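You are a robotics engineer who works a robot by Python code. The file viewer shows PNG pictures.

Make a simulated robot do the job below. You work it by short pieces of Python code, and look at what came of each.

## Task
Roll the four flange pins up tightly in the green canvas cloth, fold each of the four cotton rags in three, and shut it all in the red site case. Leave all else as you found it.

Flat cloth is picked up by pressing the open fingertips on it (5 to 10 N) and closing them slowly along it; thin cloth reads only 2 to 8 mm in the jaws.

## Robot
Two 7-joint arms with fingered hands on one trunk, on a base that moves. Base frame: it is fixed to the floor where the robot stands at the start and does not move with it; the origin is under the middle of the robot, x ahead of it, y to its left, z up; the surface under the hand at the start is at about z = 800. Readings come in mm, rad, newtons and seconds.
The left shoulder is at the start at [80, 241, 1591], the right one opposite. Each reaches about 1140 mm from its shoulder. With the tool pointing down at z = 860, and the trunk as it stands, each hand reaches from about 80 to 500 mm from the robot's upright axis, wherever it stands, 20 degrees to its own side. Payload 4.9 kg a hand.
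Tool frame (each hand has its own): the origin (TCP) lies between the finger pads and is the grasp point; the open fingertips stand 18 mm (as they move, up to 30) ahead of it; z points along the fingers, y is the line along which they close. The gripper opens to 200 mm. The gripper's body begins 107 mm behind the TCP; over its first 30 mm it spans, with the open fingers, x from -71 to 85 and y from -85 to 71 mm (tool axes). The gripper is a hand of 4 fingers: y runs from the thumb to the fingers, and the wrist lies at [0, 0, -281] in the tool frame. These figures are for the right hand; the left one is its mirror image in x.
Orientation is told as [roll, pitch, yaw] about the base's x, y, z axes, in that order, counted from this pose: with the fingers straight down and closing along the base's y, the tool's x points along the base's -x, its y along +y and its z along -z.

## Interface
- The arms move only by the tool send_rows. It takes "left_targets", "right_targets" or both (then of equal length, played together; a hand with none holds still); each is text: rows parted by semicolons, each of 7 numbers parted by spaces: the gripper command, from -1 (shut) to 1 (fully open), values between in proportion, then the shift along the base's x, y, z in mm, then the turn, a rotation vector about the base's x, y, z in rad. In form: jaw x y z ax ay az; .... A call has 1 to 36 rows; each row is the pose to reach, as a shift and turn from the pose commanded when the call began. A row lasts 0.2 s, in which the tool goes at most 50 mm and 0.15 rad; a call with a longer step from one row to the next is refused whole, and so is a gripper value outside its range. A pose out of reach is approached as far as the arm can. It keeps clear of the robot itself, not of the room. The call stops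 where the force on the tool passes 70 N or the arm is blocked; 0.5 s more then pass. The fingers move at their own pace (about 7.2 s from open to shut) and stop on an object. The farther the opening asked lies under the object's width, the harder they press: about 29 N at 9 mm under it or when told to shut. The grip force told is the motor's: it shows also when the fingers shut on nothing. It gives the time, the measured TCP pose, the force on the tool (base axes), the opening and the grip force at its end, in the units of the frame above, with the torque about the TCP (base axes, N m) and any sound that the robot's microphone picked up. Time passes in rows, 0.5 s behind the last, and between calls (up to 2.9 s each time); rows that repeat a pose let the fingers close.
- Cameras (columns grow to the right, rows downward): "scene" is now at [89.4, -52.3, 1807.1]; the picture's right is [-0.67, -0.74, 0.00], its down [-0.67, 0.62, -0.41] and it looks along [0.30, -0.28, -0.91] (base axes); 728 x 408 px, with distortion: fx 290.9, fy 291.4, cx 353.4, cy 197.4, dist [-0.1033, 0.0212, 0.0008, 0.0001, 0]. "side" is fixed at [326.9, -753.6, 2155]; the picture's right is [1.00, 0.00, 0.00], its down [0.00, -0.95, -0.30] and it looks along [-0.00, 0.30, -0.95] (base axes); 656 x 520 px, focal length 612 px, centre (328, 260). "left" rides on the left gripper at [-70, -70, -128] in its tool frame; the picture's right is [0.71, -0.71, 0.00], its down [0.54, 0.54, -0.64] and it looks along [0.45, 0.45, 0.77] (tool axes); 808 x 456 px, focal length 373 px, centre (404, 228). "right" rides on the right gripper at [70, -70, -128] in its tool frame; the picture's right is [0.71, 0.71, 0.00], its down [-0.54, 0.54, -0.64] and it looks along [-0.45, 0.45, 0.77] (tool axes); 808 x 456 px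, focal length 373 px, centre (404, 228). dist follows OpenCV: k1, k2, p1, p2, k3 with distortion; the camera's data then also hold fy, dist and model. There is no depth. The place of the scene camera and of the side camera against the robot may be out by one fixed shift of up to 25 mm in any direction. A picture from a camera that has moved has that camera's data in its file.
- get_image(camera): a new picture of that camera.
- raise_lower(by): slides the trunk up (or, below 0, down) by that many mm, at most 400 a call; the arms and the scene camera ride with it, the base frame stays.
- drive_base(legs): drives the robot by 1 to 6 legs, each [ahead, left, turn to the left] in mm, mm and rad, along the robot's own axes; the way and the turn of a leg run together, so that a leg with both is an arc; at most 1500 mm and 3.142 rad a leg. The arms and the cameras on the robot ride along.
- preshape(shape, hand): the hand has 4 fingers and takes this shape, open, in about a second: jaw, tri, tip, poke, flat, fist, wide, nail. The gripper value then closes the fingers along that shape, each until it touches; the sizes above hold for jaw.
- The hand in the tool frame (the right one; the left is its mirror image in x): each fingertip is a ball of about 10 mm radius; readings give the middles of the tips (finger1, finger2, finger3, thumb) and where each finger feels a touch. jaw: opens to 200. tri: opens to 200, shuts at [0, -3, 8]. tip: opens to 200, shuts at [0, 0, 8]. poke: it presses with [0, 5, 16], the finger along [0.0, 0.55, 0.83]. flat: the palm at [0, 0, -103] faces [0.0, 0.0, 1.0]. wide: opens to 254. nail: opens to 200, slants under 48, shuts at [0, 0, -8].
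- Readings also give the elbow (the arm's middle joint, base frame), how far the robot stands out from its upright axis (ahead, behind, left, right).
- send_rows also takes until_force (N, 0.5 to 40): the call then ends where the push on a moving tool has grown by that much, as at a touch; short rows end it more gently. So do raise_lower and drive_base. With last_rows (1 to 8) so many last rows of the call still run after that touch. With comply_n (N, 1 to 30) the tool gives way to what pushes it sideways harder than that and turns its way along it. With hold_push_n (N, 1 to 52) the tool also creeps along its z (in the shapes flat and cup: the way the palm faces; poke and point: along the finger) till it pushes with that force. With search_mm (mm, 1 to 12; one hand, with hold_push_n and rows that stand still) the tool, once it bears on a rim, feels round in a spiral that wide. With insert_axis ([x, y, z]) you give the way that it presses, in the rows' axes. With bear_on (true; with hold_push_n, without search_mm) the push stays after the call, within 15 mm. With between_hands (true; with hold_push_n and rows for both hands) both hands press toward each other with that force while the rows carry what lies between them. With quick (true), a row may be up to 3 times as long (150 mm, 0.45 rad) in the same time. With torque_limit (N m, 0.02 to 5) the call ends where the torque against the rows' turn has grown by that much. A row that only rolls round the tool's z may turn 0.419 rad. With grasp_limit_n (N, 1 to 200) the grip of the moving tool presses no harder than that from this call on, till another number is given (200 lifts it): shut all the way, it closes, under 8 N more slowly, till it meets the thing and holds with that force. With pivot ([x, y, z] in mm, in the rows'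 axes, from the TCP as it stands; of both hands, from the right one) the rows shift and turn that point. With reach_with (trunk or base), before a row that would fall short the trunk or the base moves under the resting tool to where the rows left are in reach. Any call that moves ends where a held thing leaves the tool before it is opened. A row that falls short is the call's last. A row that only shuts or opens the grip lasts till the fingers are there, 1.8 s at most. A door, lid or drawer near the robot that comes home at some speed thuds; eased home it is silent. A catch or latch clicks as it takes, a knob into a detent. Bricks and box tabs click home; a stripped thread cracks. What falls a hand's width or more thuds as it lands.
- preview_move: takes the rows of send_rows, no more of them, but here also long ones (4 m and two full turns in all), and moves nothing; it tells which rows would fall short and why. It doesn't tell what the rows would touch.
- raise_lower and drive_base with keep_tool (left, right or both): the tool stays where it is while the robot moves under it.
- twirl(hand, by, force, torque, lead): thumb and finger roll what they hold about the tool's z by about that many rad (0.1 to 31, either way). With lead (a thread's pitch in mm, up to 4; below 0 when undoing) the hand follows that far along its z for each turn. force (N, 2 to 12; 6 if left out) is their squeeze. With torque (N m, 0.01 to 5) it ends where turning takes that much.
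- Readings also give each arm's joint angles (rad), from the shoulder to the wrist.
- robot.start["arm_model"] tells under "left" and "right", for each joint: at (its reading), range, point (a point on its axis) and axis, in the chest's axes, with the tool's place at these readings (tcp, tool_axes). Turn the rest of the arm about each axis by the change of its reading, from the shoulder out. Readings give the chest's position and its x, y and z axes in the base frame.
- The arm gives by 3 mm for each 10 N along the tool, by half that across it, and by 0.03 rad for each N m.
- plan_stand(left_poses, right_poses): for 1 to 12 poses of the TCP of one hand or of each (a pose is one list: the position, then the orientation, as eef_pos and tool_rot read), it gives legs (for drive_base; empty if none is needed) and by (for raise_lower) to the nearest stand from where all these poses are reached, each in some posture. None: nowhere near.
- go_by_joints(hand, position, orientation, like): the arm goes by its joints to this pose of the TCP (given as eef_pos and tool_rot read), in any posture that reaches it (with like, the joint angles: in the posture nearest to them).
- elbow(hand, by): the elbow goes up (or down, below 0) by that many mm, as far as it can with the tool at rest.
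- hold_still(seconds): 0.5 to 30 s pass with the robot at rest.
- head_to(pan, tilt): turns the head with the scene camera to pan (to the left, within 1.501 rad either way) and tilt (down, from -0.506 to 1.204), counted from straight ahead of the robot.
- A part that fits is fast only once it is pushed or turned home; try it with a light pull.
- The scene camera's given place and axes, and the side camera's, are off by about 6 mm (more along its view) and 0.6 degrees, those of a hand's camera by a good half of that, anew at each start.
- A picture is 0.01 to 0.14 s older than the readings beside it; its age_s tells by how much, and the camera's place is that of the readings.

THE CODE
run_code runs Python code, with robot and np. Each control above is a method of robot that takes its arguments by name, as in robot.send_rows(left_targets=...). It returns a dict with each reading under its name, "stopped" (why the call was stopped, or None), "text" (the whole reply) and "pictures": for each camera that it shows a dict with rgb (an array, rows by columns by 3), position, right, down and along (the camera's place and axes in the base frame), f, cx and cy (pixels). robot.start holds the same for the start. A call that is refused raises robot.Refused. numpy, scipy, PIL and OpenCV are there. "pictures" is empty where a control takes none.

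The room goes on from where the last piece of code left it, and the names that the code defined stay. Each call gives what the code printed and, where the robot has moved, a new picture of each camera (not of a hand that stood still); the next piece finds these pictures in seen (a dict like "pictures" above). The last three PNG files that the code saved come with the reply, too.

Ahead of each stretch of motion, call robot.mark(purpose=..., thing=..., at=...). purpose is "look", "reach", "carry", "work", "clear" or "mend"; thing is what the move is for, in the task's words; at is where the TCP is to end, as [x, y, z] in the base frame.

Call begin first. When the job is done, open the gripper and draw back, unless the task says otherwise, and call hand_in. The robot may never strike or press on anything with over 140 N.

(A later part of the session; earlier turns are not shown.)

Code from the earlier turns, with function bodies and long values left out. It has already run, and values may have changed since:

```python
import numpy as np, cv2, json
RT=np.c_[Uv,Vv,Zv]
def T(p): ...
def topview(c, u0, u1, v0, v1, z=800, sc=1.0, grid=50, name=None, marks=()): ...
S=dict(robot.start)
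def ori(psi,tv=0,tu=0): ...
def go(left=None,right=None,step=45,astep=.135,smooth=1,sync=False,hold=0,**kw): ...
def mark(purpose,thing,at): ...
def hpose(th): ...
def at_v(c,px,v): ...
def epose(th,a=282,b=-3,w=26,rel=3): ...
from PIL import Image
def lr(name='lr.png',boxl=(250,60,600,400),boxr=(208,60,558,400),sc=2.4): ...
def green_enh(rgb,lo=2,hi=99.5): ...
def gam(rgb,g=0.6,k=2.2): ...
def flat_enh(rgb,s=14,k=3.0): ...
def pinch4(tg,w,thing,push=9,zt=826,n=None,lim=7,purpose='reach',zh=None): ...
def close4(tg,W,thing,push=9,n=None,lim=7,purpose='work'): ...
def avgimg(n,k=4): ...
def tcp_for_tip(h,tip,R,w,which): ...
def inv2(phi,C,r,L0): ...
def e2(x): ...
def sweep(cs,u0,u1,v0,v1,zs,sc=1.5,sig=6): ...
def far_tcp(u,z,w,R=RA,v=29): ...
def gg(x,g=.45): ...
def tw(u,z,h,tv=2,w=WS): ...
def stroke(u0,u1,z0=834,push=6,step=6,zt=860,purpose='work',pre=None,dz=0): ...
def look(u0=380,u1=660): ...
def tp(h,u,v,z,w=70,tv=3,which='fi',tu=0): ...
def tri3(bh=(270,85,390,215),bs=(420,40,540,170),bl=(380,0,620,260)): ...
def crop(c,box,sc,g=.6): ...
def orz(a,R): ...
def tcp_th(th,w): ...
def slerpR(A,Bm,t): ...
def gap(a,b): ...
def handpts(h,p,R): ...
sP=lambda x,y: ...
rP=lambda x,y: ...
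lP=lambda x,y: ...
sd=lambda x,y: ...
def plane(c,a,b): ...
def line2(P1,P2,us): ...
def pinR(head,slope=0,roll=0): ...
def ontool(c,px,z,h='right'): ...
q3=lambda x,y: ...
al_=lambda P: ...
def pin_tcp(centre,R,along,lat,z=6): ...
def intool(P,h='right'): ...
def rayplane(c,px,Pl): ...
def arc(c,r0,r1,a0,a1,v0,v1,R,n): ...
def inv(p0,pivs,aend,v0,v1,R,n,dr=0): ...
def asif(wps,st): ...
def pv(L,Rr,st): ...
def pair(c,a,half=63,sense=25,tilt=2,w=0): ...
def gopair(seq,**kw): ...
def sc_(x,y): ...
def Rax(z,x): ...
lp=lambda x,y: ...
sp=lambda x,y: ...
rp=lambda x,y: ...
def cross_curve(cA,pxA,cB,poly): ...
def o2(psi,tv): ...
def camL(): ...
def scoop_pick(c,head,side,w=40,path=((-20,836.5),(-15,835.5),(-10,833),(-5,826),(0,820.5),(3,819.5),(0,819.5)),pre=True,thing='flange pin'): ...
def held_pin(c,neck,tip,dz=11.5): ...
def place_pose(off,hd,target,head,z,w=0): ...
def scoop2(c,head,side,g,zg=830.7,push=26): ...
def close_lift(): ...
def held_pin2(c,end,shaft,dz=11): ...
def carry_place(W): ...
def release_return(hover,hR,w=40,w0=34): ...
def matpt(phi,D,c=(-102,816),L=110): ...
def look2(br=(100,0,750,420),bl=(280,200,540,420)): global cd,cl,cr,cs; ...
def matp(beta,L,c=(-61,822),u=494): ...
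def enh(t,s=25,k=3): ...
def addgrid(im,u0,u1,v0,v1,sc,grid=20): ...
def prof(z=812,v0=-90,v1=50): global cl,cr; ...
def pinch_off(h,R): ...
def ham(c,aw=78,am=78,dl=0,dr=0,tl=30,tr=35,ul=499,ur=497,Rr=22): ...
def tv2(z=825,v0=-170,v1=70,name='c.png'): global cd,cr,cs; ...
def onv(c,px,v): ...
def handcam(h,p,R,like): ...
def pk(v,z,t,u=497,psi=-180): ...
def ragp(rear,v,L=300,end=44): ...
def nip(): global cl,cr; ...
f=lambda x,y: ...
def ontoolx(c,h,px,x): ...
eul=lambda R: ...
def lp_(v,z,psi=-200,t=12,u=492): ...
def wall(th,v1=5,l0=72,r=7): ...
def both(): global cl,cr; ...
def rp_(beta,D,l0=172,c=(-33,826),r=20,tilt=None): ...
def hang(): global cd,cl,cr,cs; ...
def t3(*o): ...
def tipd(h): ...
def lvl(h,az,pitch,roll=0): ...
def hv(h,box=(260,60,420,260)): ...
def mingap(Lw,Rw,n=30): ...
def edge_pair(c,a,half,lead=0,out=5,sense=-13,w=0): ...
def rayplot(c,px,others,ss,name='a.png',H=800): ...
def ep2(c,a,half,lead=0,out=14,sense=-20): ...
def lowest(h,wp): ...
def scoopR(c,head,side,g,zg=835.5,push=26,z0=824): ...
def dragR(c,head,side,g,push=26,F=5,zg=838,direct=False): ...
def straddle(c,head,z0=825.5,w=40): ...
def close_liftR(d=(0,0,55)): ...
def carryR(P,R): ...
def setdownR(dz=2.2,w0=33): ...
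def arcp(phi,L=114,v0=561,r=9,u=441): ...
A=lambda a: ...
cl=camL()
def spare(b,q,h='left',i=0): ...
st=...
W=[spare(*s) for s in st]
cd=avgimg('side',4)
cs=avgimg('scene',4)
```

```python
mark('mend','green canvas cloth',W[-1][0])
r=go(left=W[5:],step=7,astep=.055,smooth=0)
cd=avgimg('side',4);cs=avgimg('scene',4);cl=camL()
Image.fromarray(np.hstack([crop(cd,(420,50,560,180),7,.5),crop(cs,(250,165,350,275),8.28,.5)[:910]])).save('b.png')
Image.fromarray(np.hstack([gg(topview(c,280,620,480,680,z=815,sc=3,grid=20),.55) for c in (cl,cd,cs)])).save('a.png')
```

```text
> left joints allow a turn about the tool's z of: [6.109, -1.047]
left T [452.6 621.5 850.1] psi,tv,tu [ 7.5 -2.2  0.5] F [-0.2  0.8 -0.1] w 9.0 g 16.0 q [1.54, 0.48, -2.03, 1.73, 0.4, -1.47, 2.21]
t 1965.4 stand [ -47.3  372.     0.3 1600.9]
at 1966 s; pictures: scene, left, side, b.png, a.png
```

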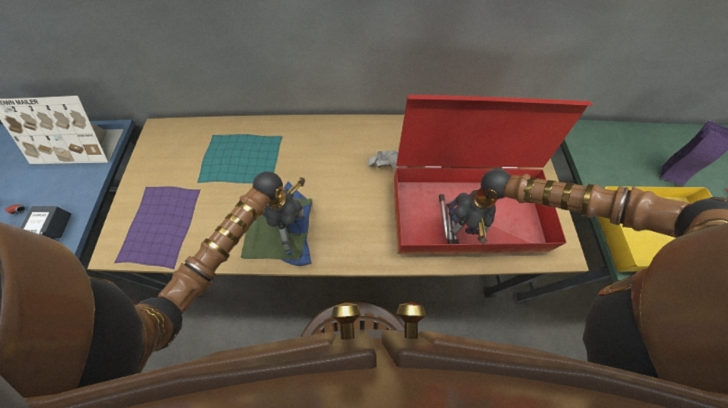

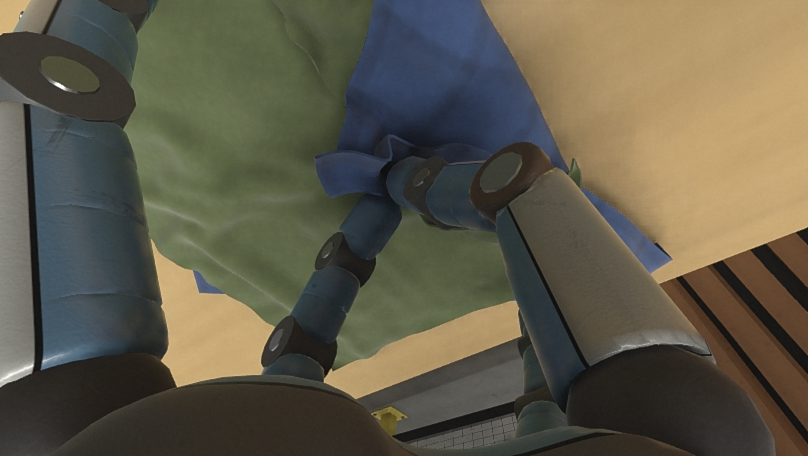

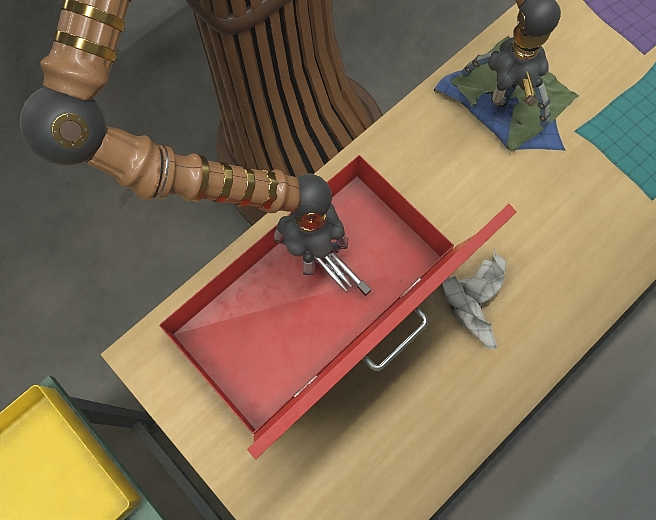

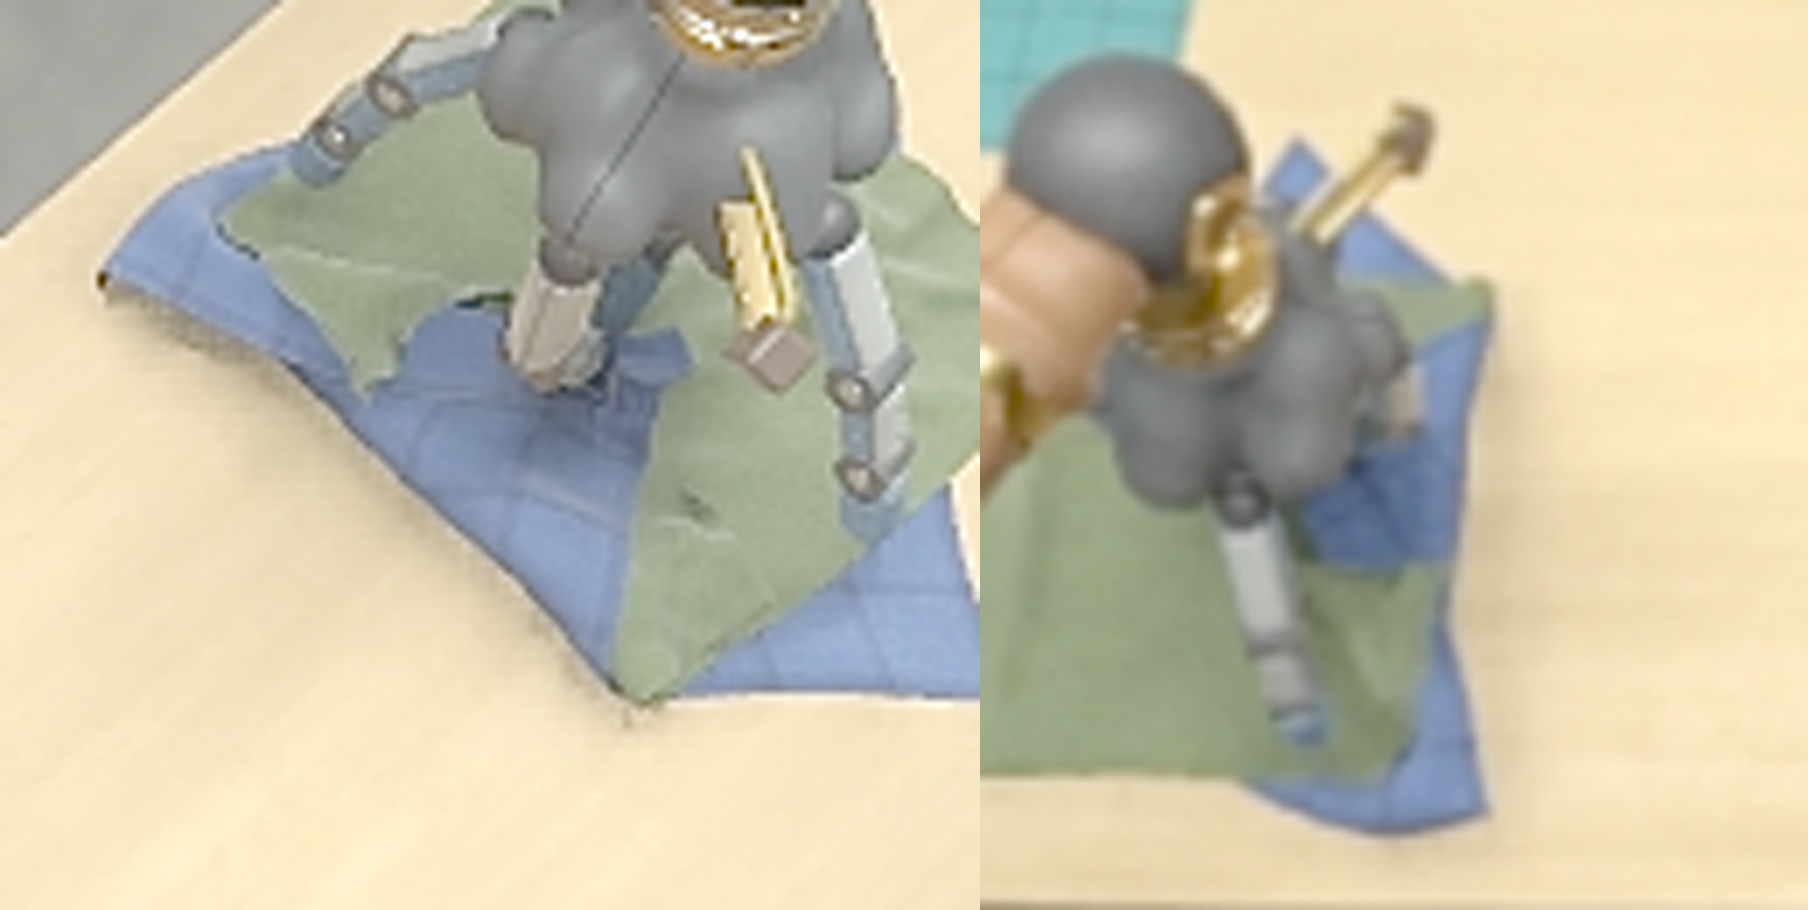

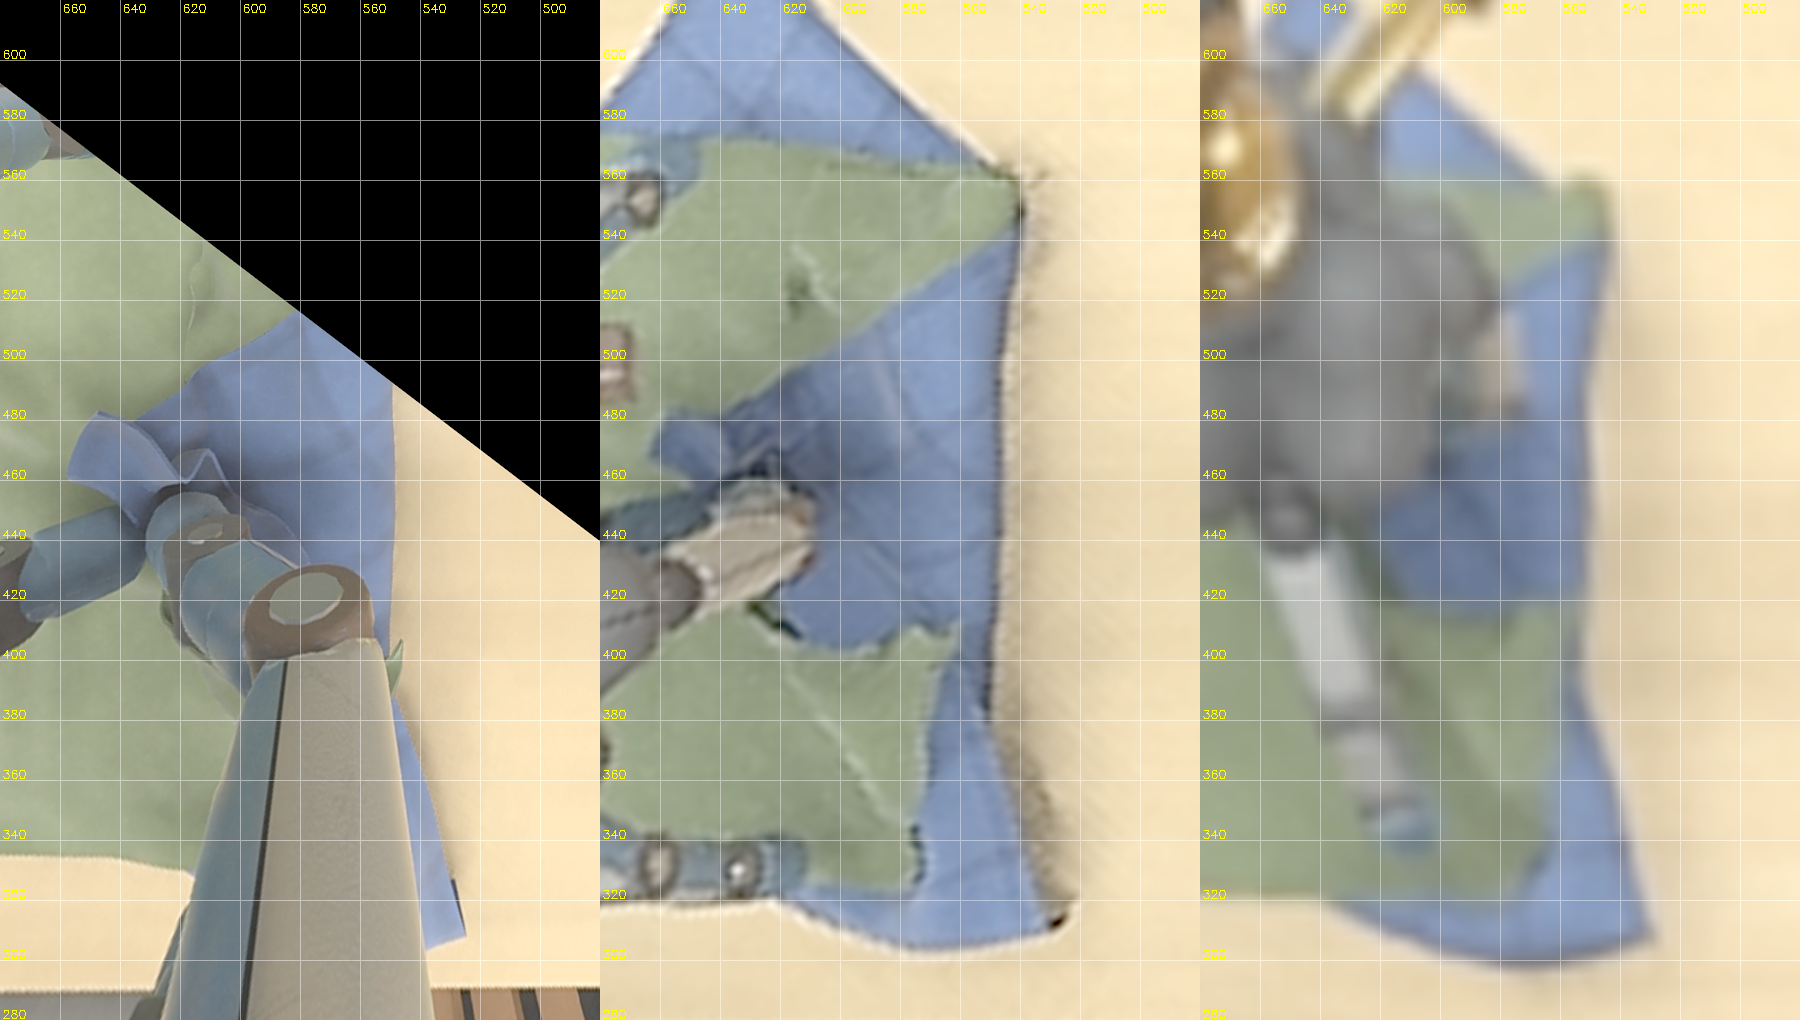

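```python
A2=lambda a,u:arcp(a,L=97,v0=556,u=u)
mark('work','blue cotton rag',A2(95,452))
r=go(left=[(A2(145,456),ori(-10),0),(A2(125,458),ori(-28),0),(A2(110,456),ori(-42),0),(A2(95,452),ori(-55),0)],step=8,astep=.1)
cd=avgimg('side',4);cs=avgimg('scene',4);cl=camL()
Image.fromarray(np.hstack([crop(cd,(420,50,560,180),7,.5),crop(cs,(250,165,350,275),8.28,.5)[:910]])).save('b.png')
```

```text
> left joints allow a turn about the tool's z of: [5.236, -2.094]
left T [451.6 553.7 907.8] psi,tv,tu [-55.   -0.1  -0.1] F [-0.8 -0.2  0. ] w 9.0 g 15.6 q [1.18, 0.7, -2.01, 1.84, 0.63, -1.5, 1.49]
t 1968.8 stand [ -47.3  372.     0.3 1601.1]
at 1974 s; pictures: scene, left, side, b.png
```

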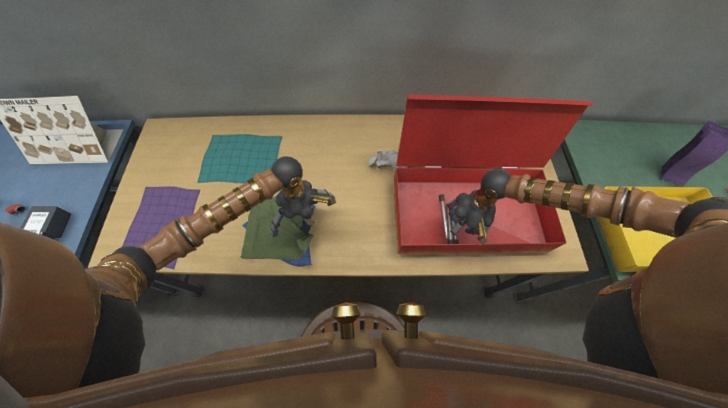

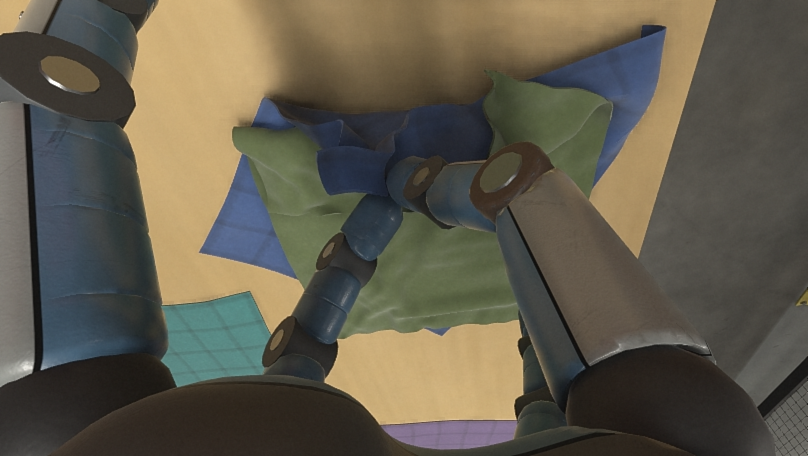

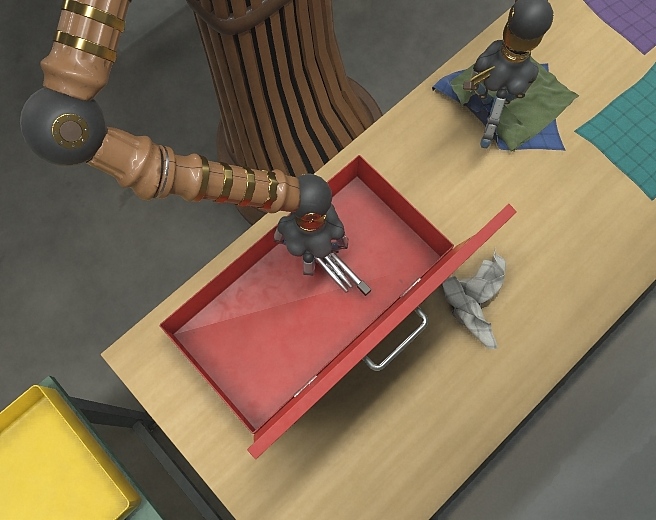

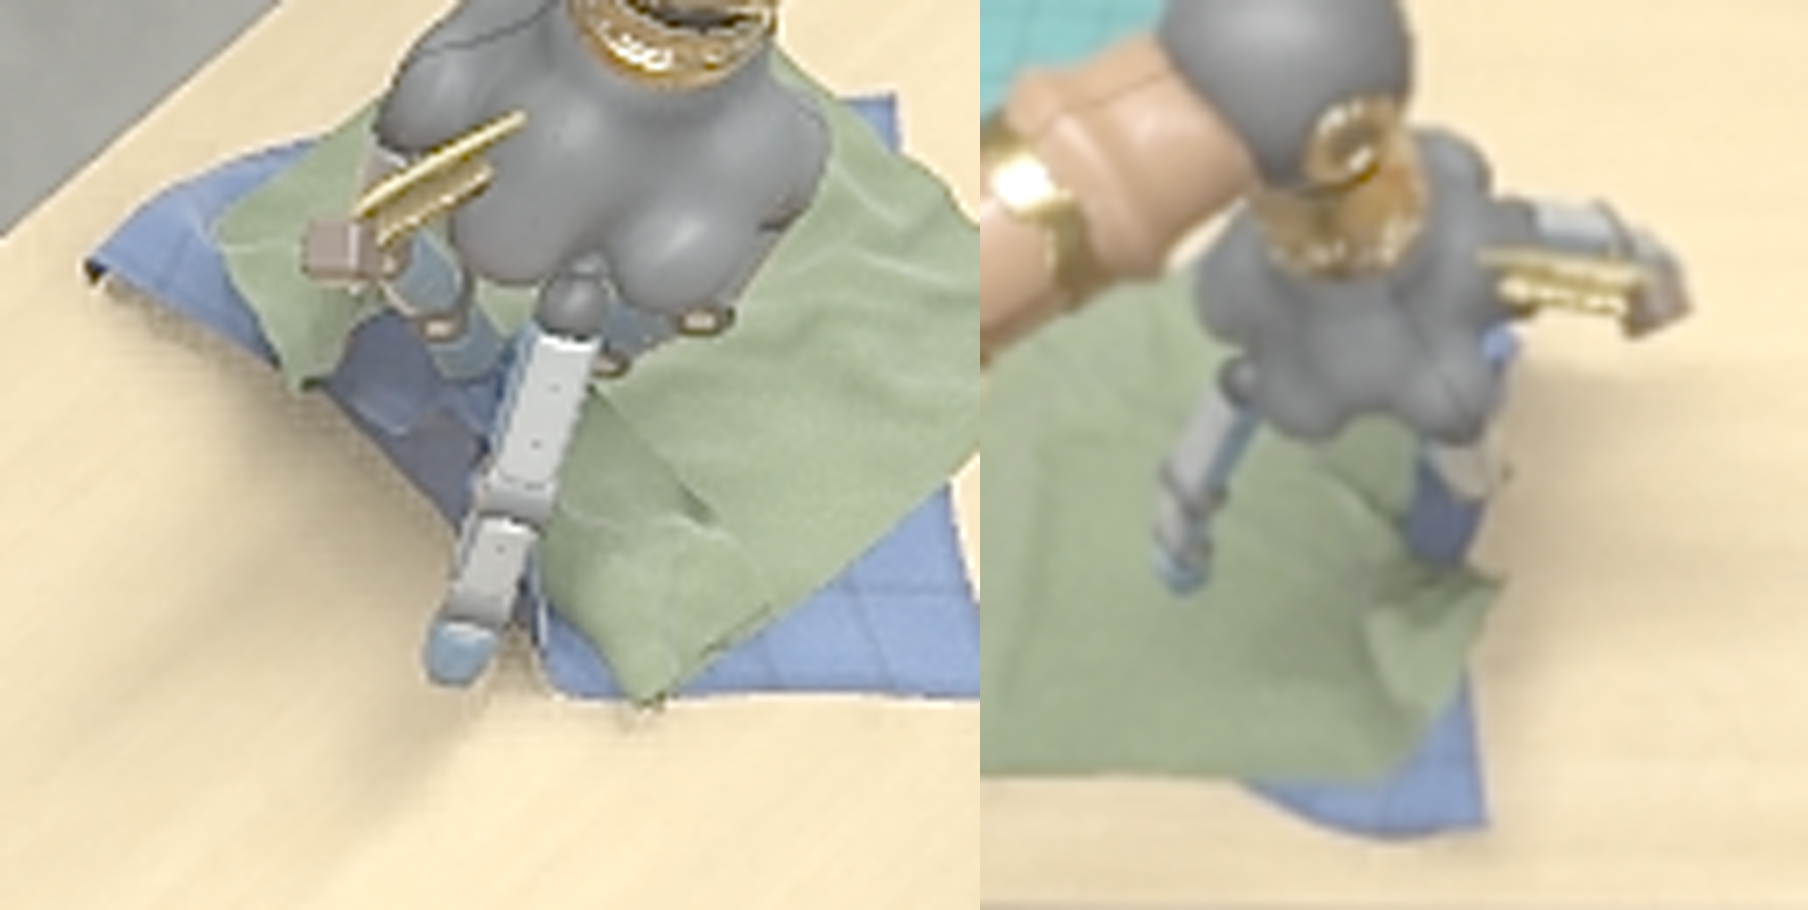

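```python
t3((cl,(492,70)),(cd,(462.1,105.4)),(cs,(313,235.3)));t3((cl,(611,103)),(cd,(451.5,82)))
Image.fromarray(crop(cl,(380,20,700,240),4.5,.5)).save('a.png')
st=[((345,560,900),(458,552,906)),((356,505,880),(466,550,905)),((384,503,845),(478,548,903)),((384,545,842),(482,560,900)),((364,582,828),(462,575,893)),((334,622,818),(436,590,878)),((335,625,850),(440,585,890))]
W=[spare(*s,i=2) for s in st]
for w in W: print(w[0].round(),T(w[1][:,2]).round(2),lowest('left',w))
go(left=W,preview=True)
```

```text
[399. 523. 847.] [3.4, 3.8, 0.7]
[348. 537. 873.] [2.0, 2.0]
[460. 552. 906.] [ 0. -0. -1.] [900, 901, 900, 901]
[461. 548. 904.] [ 0.1  0.1 -1. ] [915, 899, 880, 898]
[475. 547. 901.] [ 0.4  0.2 -0.9] [946, 897, 845, 896]
[483. 560. 901.] [ 0.5  0.1 -0.9] [947, 896, 842, 896]
[460. 575. 892.] [ 0.5 -0.  -0.9] [944, 887, 828, 887]
[430. 592. 875.] [ 0.4 -0.1 -0.9] [920, 870, 818, 870]
[437. 586. 889.] [ 0.3 -0.1 -1. ] [915, 884, 850, 884]
every row is in reach
left fingertips at the last pose, as now bent (base frame): [[769.0, -21.0, 916.0], [736.0, 86.0, 884.0], [686.0, 182.0, 849.0], [718.0, 77.0, 883.0]]
at 1978 s; pictures: scene, side, a.png
```

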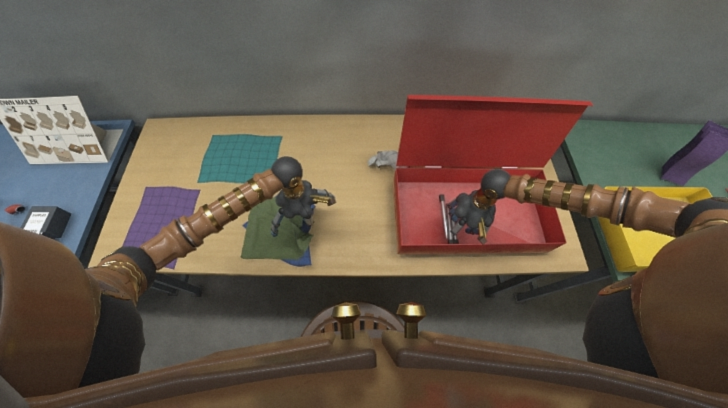

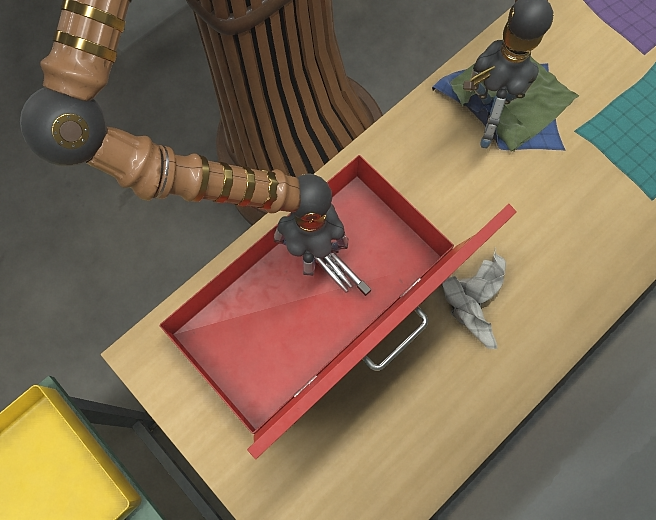

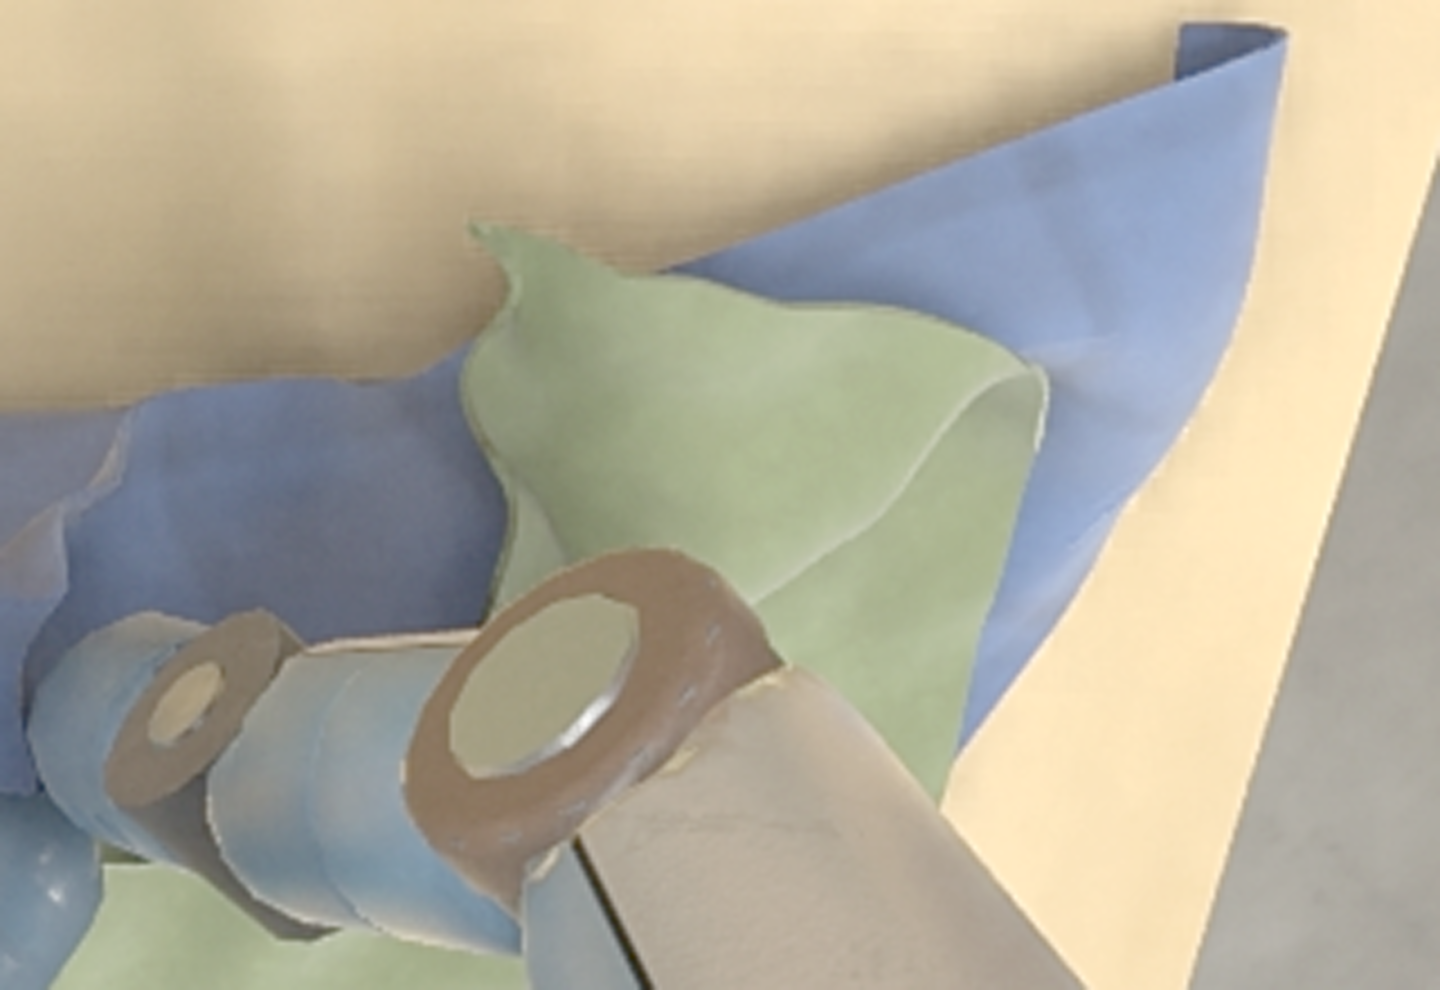

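```python
st=[((345,560,903),(458,552,906)),((358,498,885),(466,548,905)),((388,498,842),(478,546,901)),((388,535,840),(482,556,898)),((376,565,836),(474,568,895)),((356,592,823),(456,578,889)),((330,626,816.5),(434,590,876)),((330,632,850),(440,585,890))]
W=[spare(*s,i=2) for s in st]
print([w[0].round().tolist() for w in W])
mark('mend','green canvas cloth',W[-1][0])
r=go(left=W,step=10,astep=.075,smooth=0)
cd=avgimg('side',4);cs=avgimg('scene',4);cl=camL()
Image.fromarray(np.hstack([crop(cd,(420,50,560,180),7,.5),crop(cs,(250,165,350,275),8.28,.5)[:910]])).save('b.png')
```

```text
[[461.0, 552.0, 906.0], [462.0, 546.0, 904.0], [477.0, 545.0, 900.0], [485.0, 557.0, 900.0], [475.0, 568.0, 896.0], [452.0, 579.0, 886.0], [426.0, 593.0, 872.0], [431.0, 589.0, 887.0]]
  > left joints allow a turn about the tool's z of: [5.934, -0.873]
left T [430.4 591.7 873.8] psi,tv,tu [-19.2 -25.3  -8.3] F [-1.   0.3  0. ] w 8.8 g 16.2 q [1.44, 0.91, -2.47, 1.96, 0.16, -0.9, 2.49]
t 1986.3 stand [ -47.3  372.     0.3 1601.2]
  > left joints allow a turn about the tool's z of: [5.934, -1.222]
left T [431.  588.1 886.7] psi,tv,tu [-24.2 -14.4  -6.4] F [-0.3  0.8  0. ] w 8.8 g 16.4 q [1.24, 1.0, -2.37, 1.96, 0.47, -1.01, 2.38]
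t 1987.5 stand [ -47.3  372.     0.3 1600.8]
at 1988 s; pictures: scene, left, side, b.png
```

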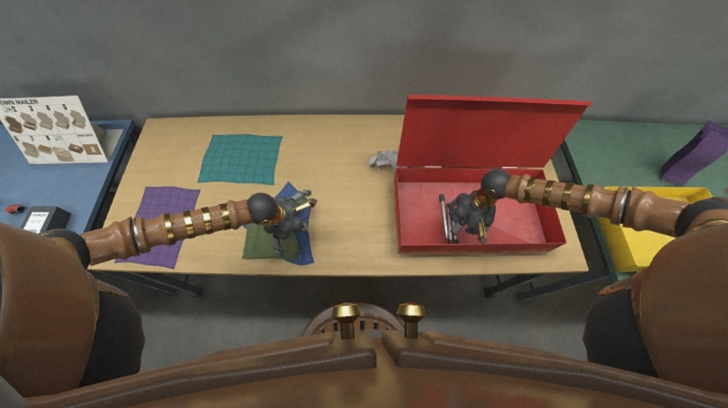

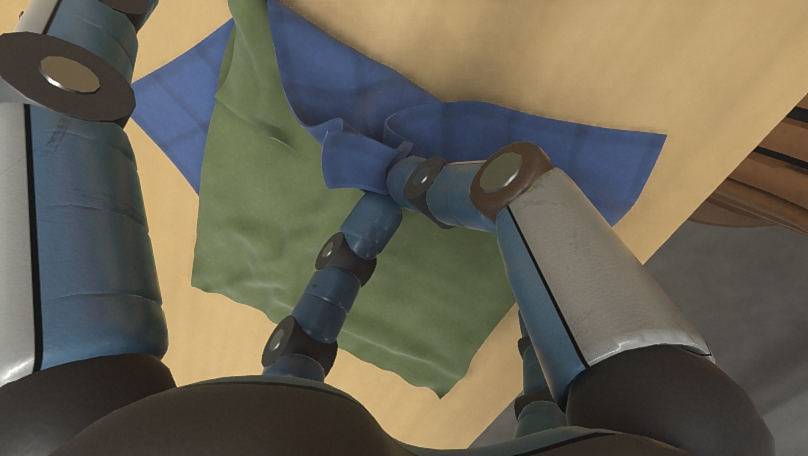

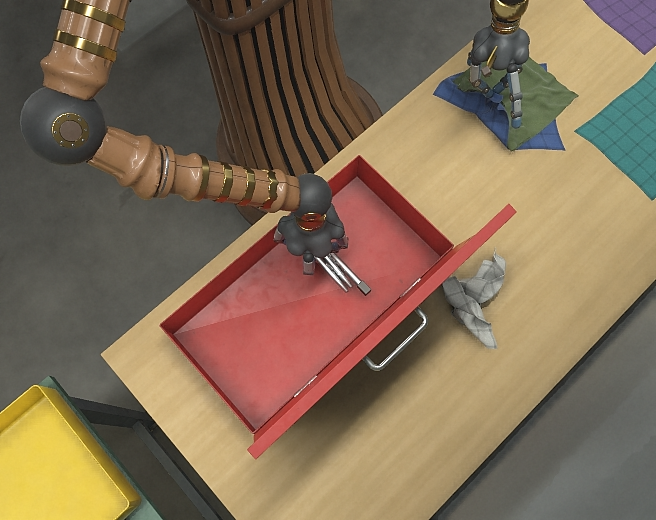

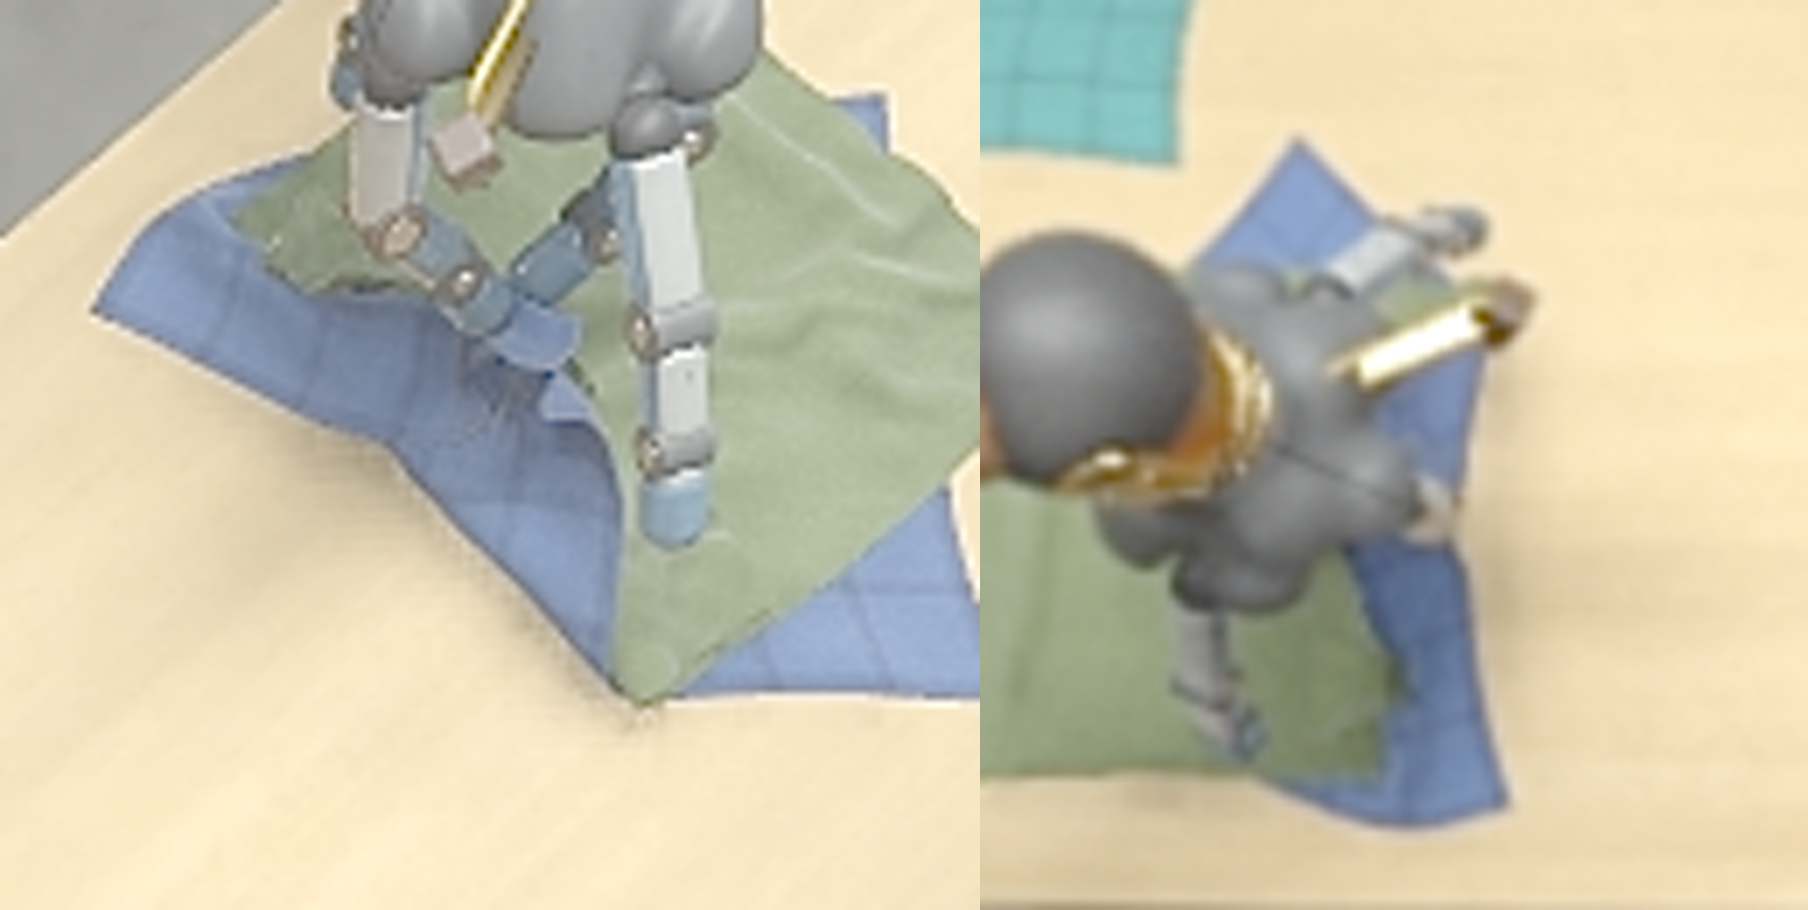

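```python
mark('carry','blue cotton rag',[438,452,826])
Lw=[(A2(105,436),ori(-40,-8,-3),0),(A2(80,438),ori(-58,-3,0),0),(A2(55,438),ori(-74),0),(A2(30,438),ori(-86),0),((438,455,836),ori(-90,0,1),0)]
r=go(left=Lw,step=11,astep=.1)
cd=avgimg('side',4);cs=avgimg('scene',4);cl=camL()
Image.fromarray(np.hstack([gg(topview(c,280,620,440,680,z=812,sc=2.6,grid=20),.55) for c in (cl,cd,cs)])).save('a.png')
Image.fromarray(crop(cl,(330,0,808,400),2.8,.5)).save('b.png')
```

```text
> left joints allow a turn about the tool's z of: [4.712, -2.443]
left T [438.2 454.7 835.7] psi,tv,tu [-89.8   0.    0.8] F [-0.6  1.8 -1.2] w 8.8 g 16.5 q [0.52, 1.09, -2.3, 1.63, 0.92, -0.99, 1.51]
t 1991.8 stand [ -47.3  372.     0.3 1600.9]
at 1992 s; pictures: scene, left, side, a.png, b.png
```

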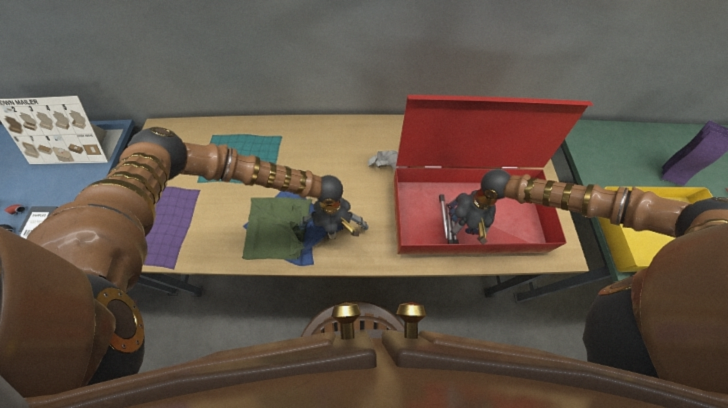

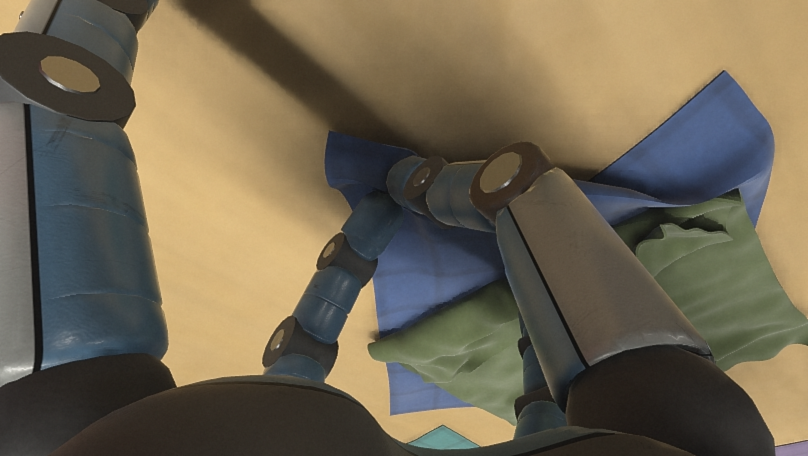

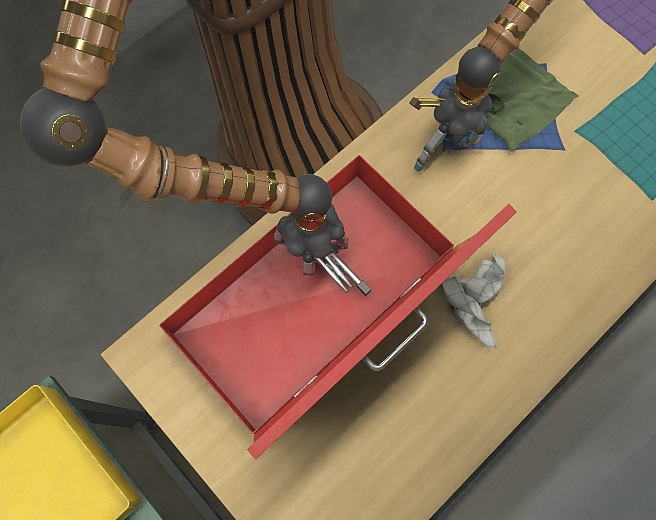

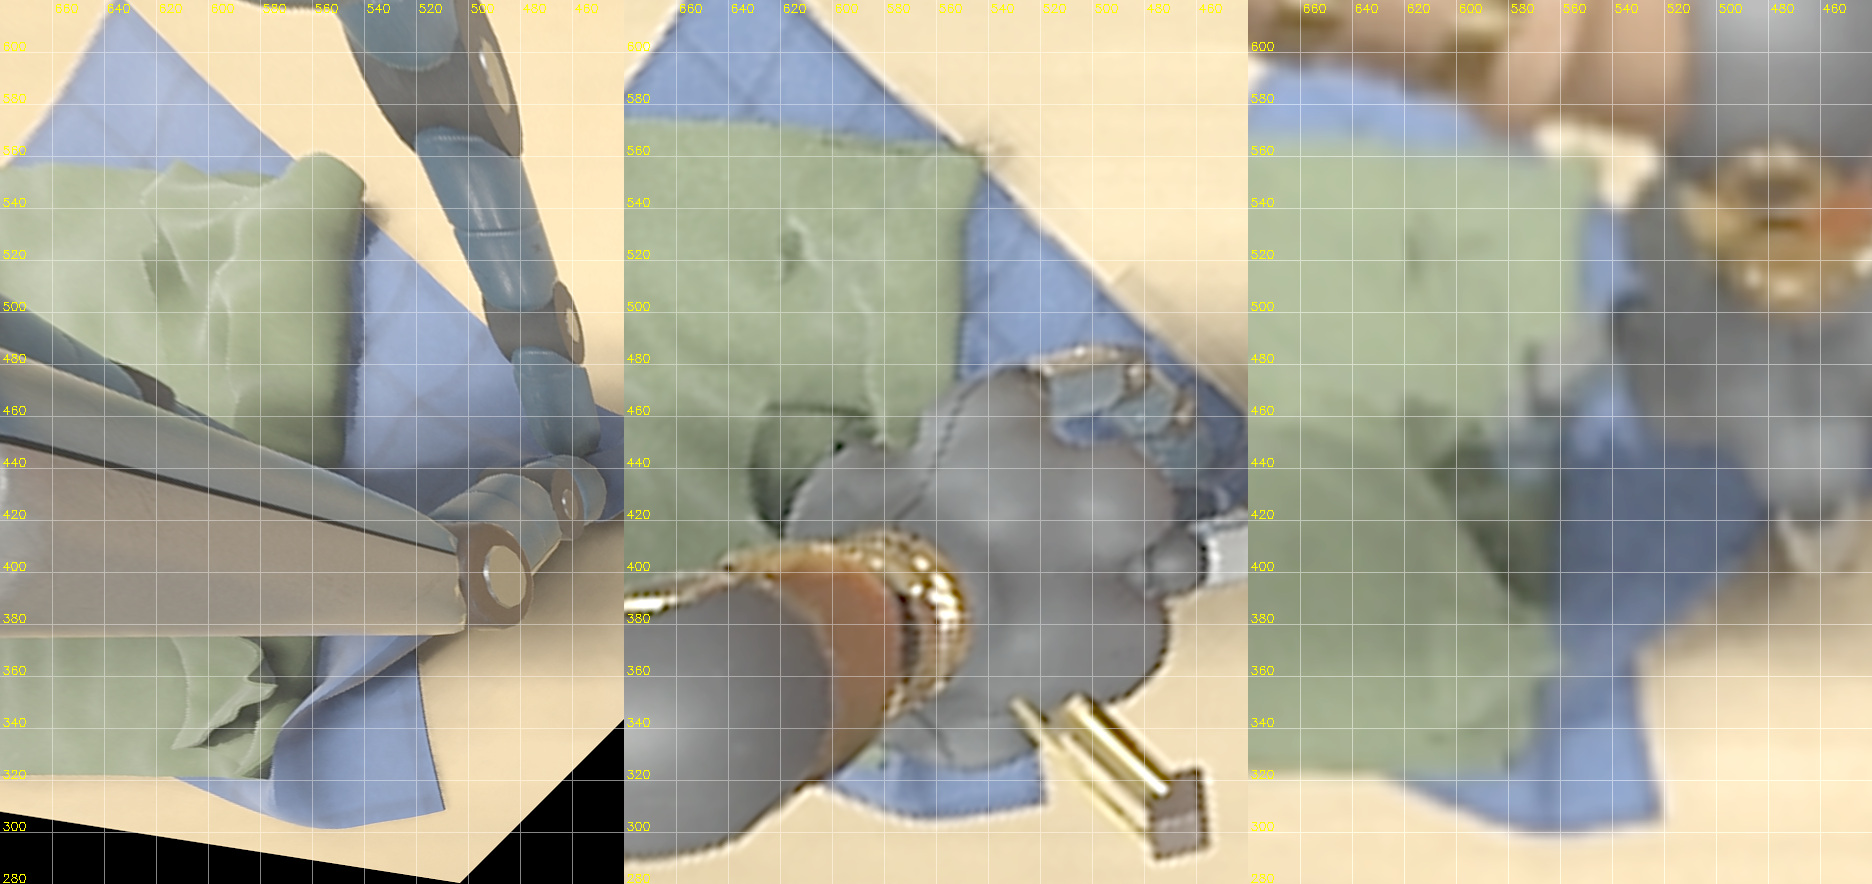

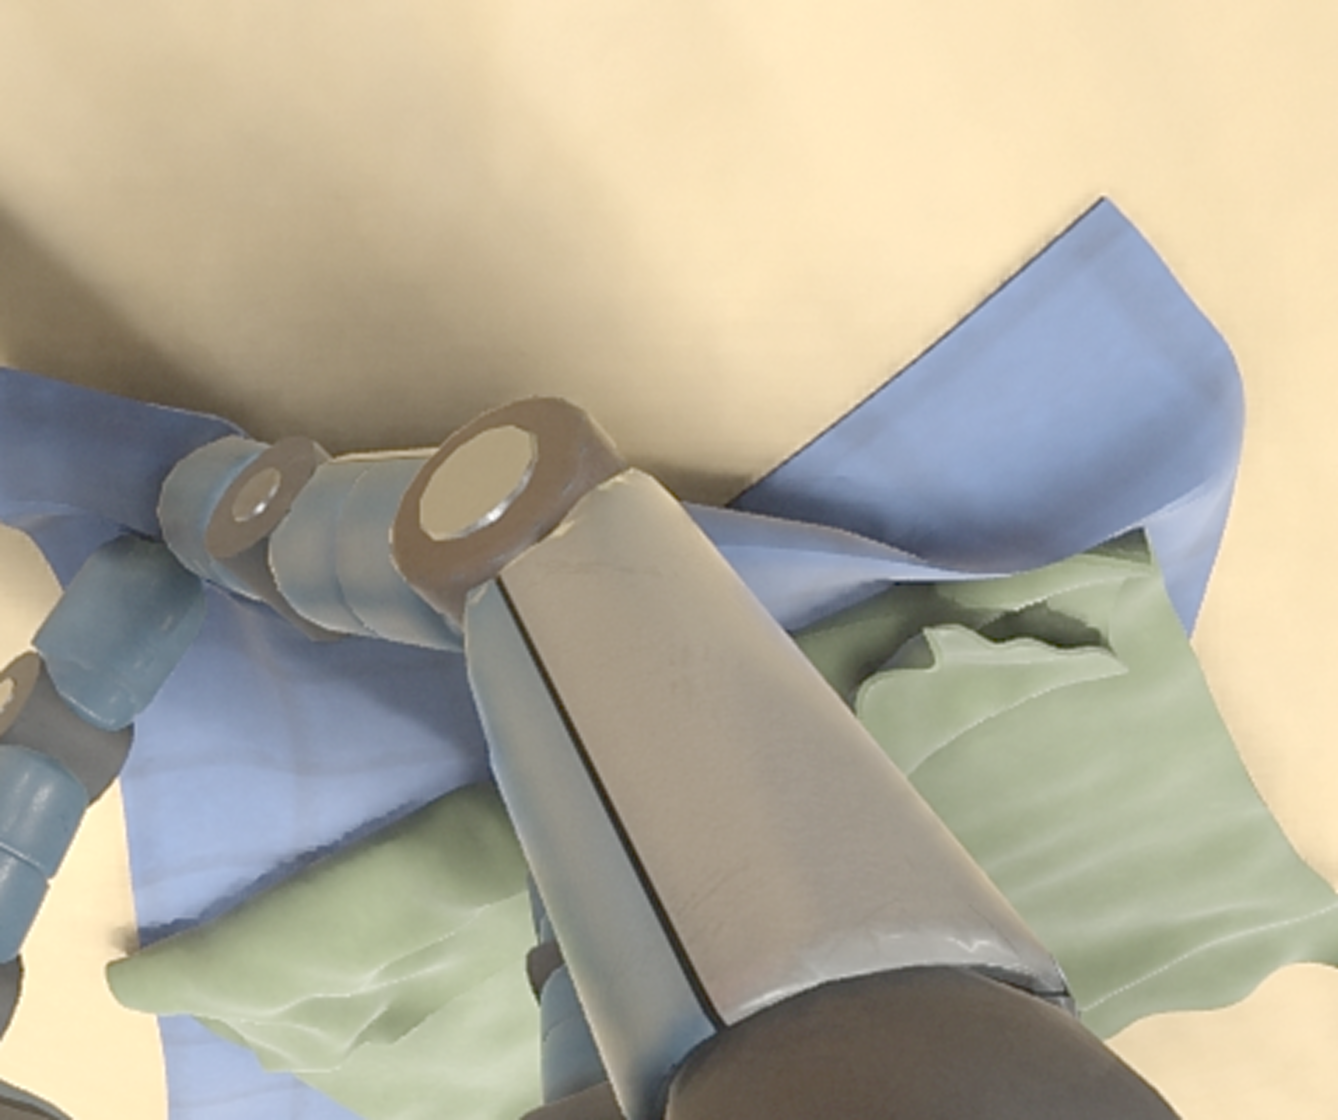

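```python
mark('clear','blue cotton rag',[410,545,890])
R1=ori(-90,0,1)
Lw=[((438,453,826),R1,0),((438,453,825),R1,22),((438,452,828),R1,38),((436,452,865),R1,38),((420,500,895),ori(-85),24),((410,545,890),ori(-80),13)]
r=go(left=Lw,step=9,astep=.1,smooth=0)
cd=avgimg('side',4);cs=avgimg('scene',4);cl=camL()
Image.fromarray(np.hstack([gg(topview(c,280,620,400,680,z=812,sc=2.25,grid=20),.55) for c in (cl,cd,cs)])).save('a.png')
Image.fromarray(crop(cl,(200,0,700,330),3.2,.5)).save('b.png')
```

```text
> left joints allow a turn about the tool's z of: [4.887, -2.269]
left T [409.2 545.5 890.4] psi,tv,tu [-80.4   0.    0.1] F [-1.5  1.2 -0.3] w 13.4 g 0.1 q [0.76, 1.21, -2.38, 1.88, 0.87, -1.01, 1.65]
t 1995.7 stand [ -47.3  372.     0.3 1601.3]
at 1996 s; pictures: scene, left, side, a.png, b.png
```

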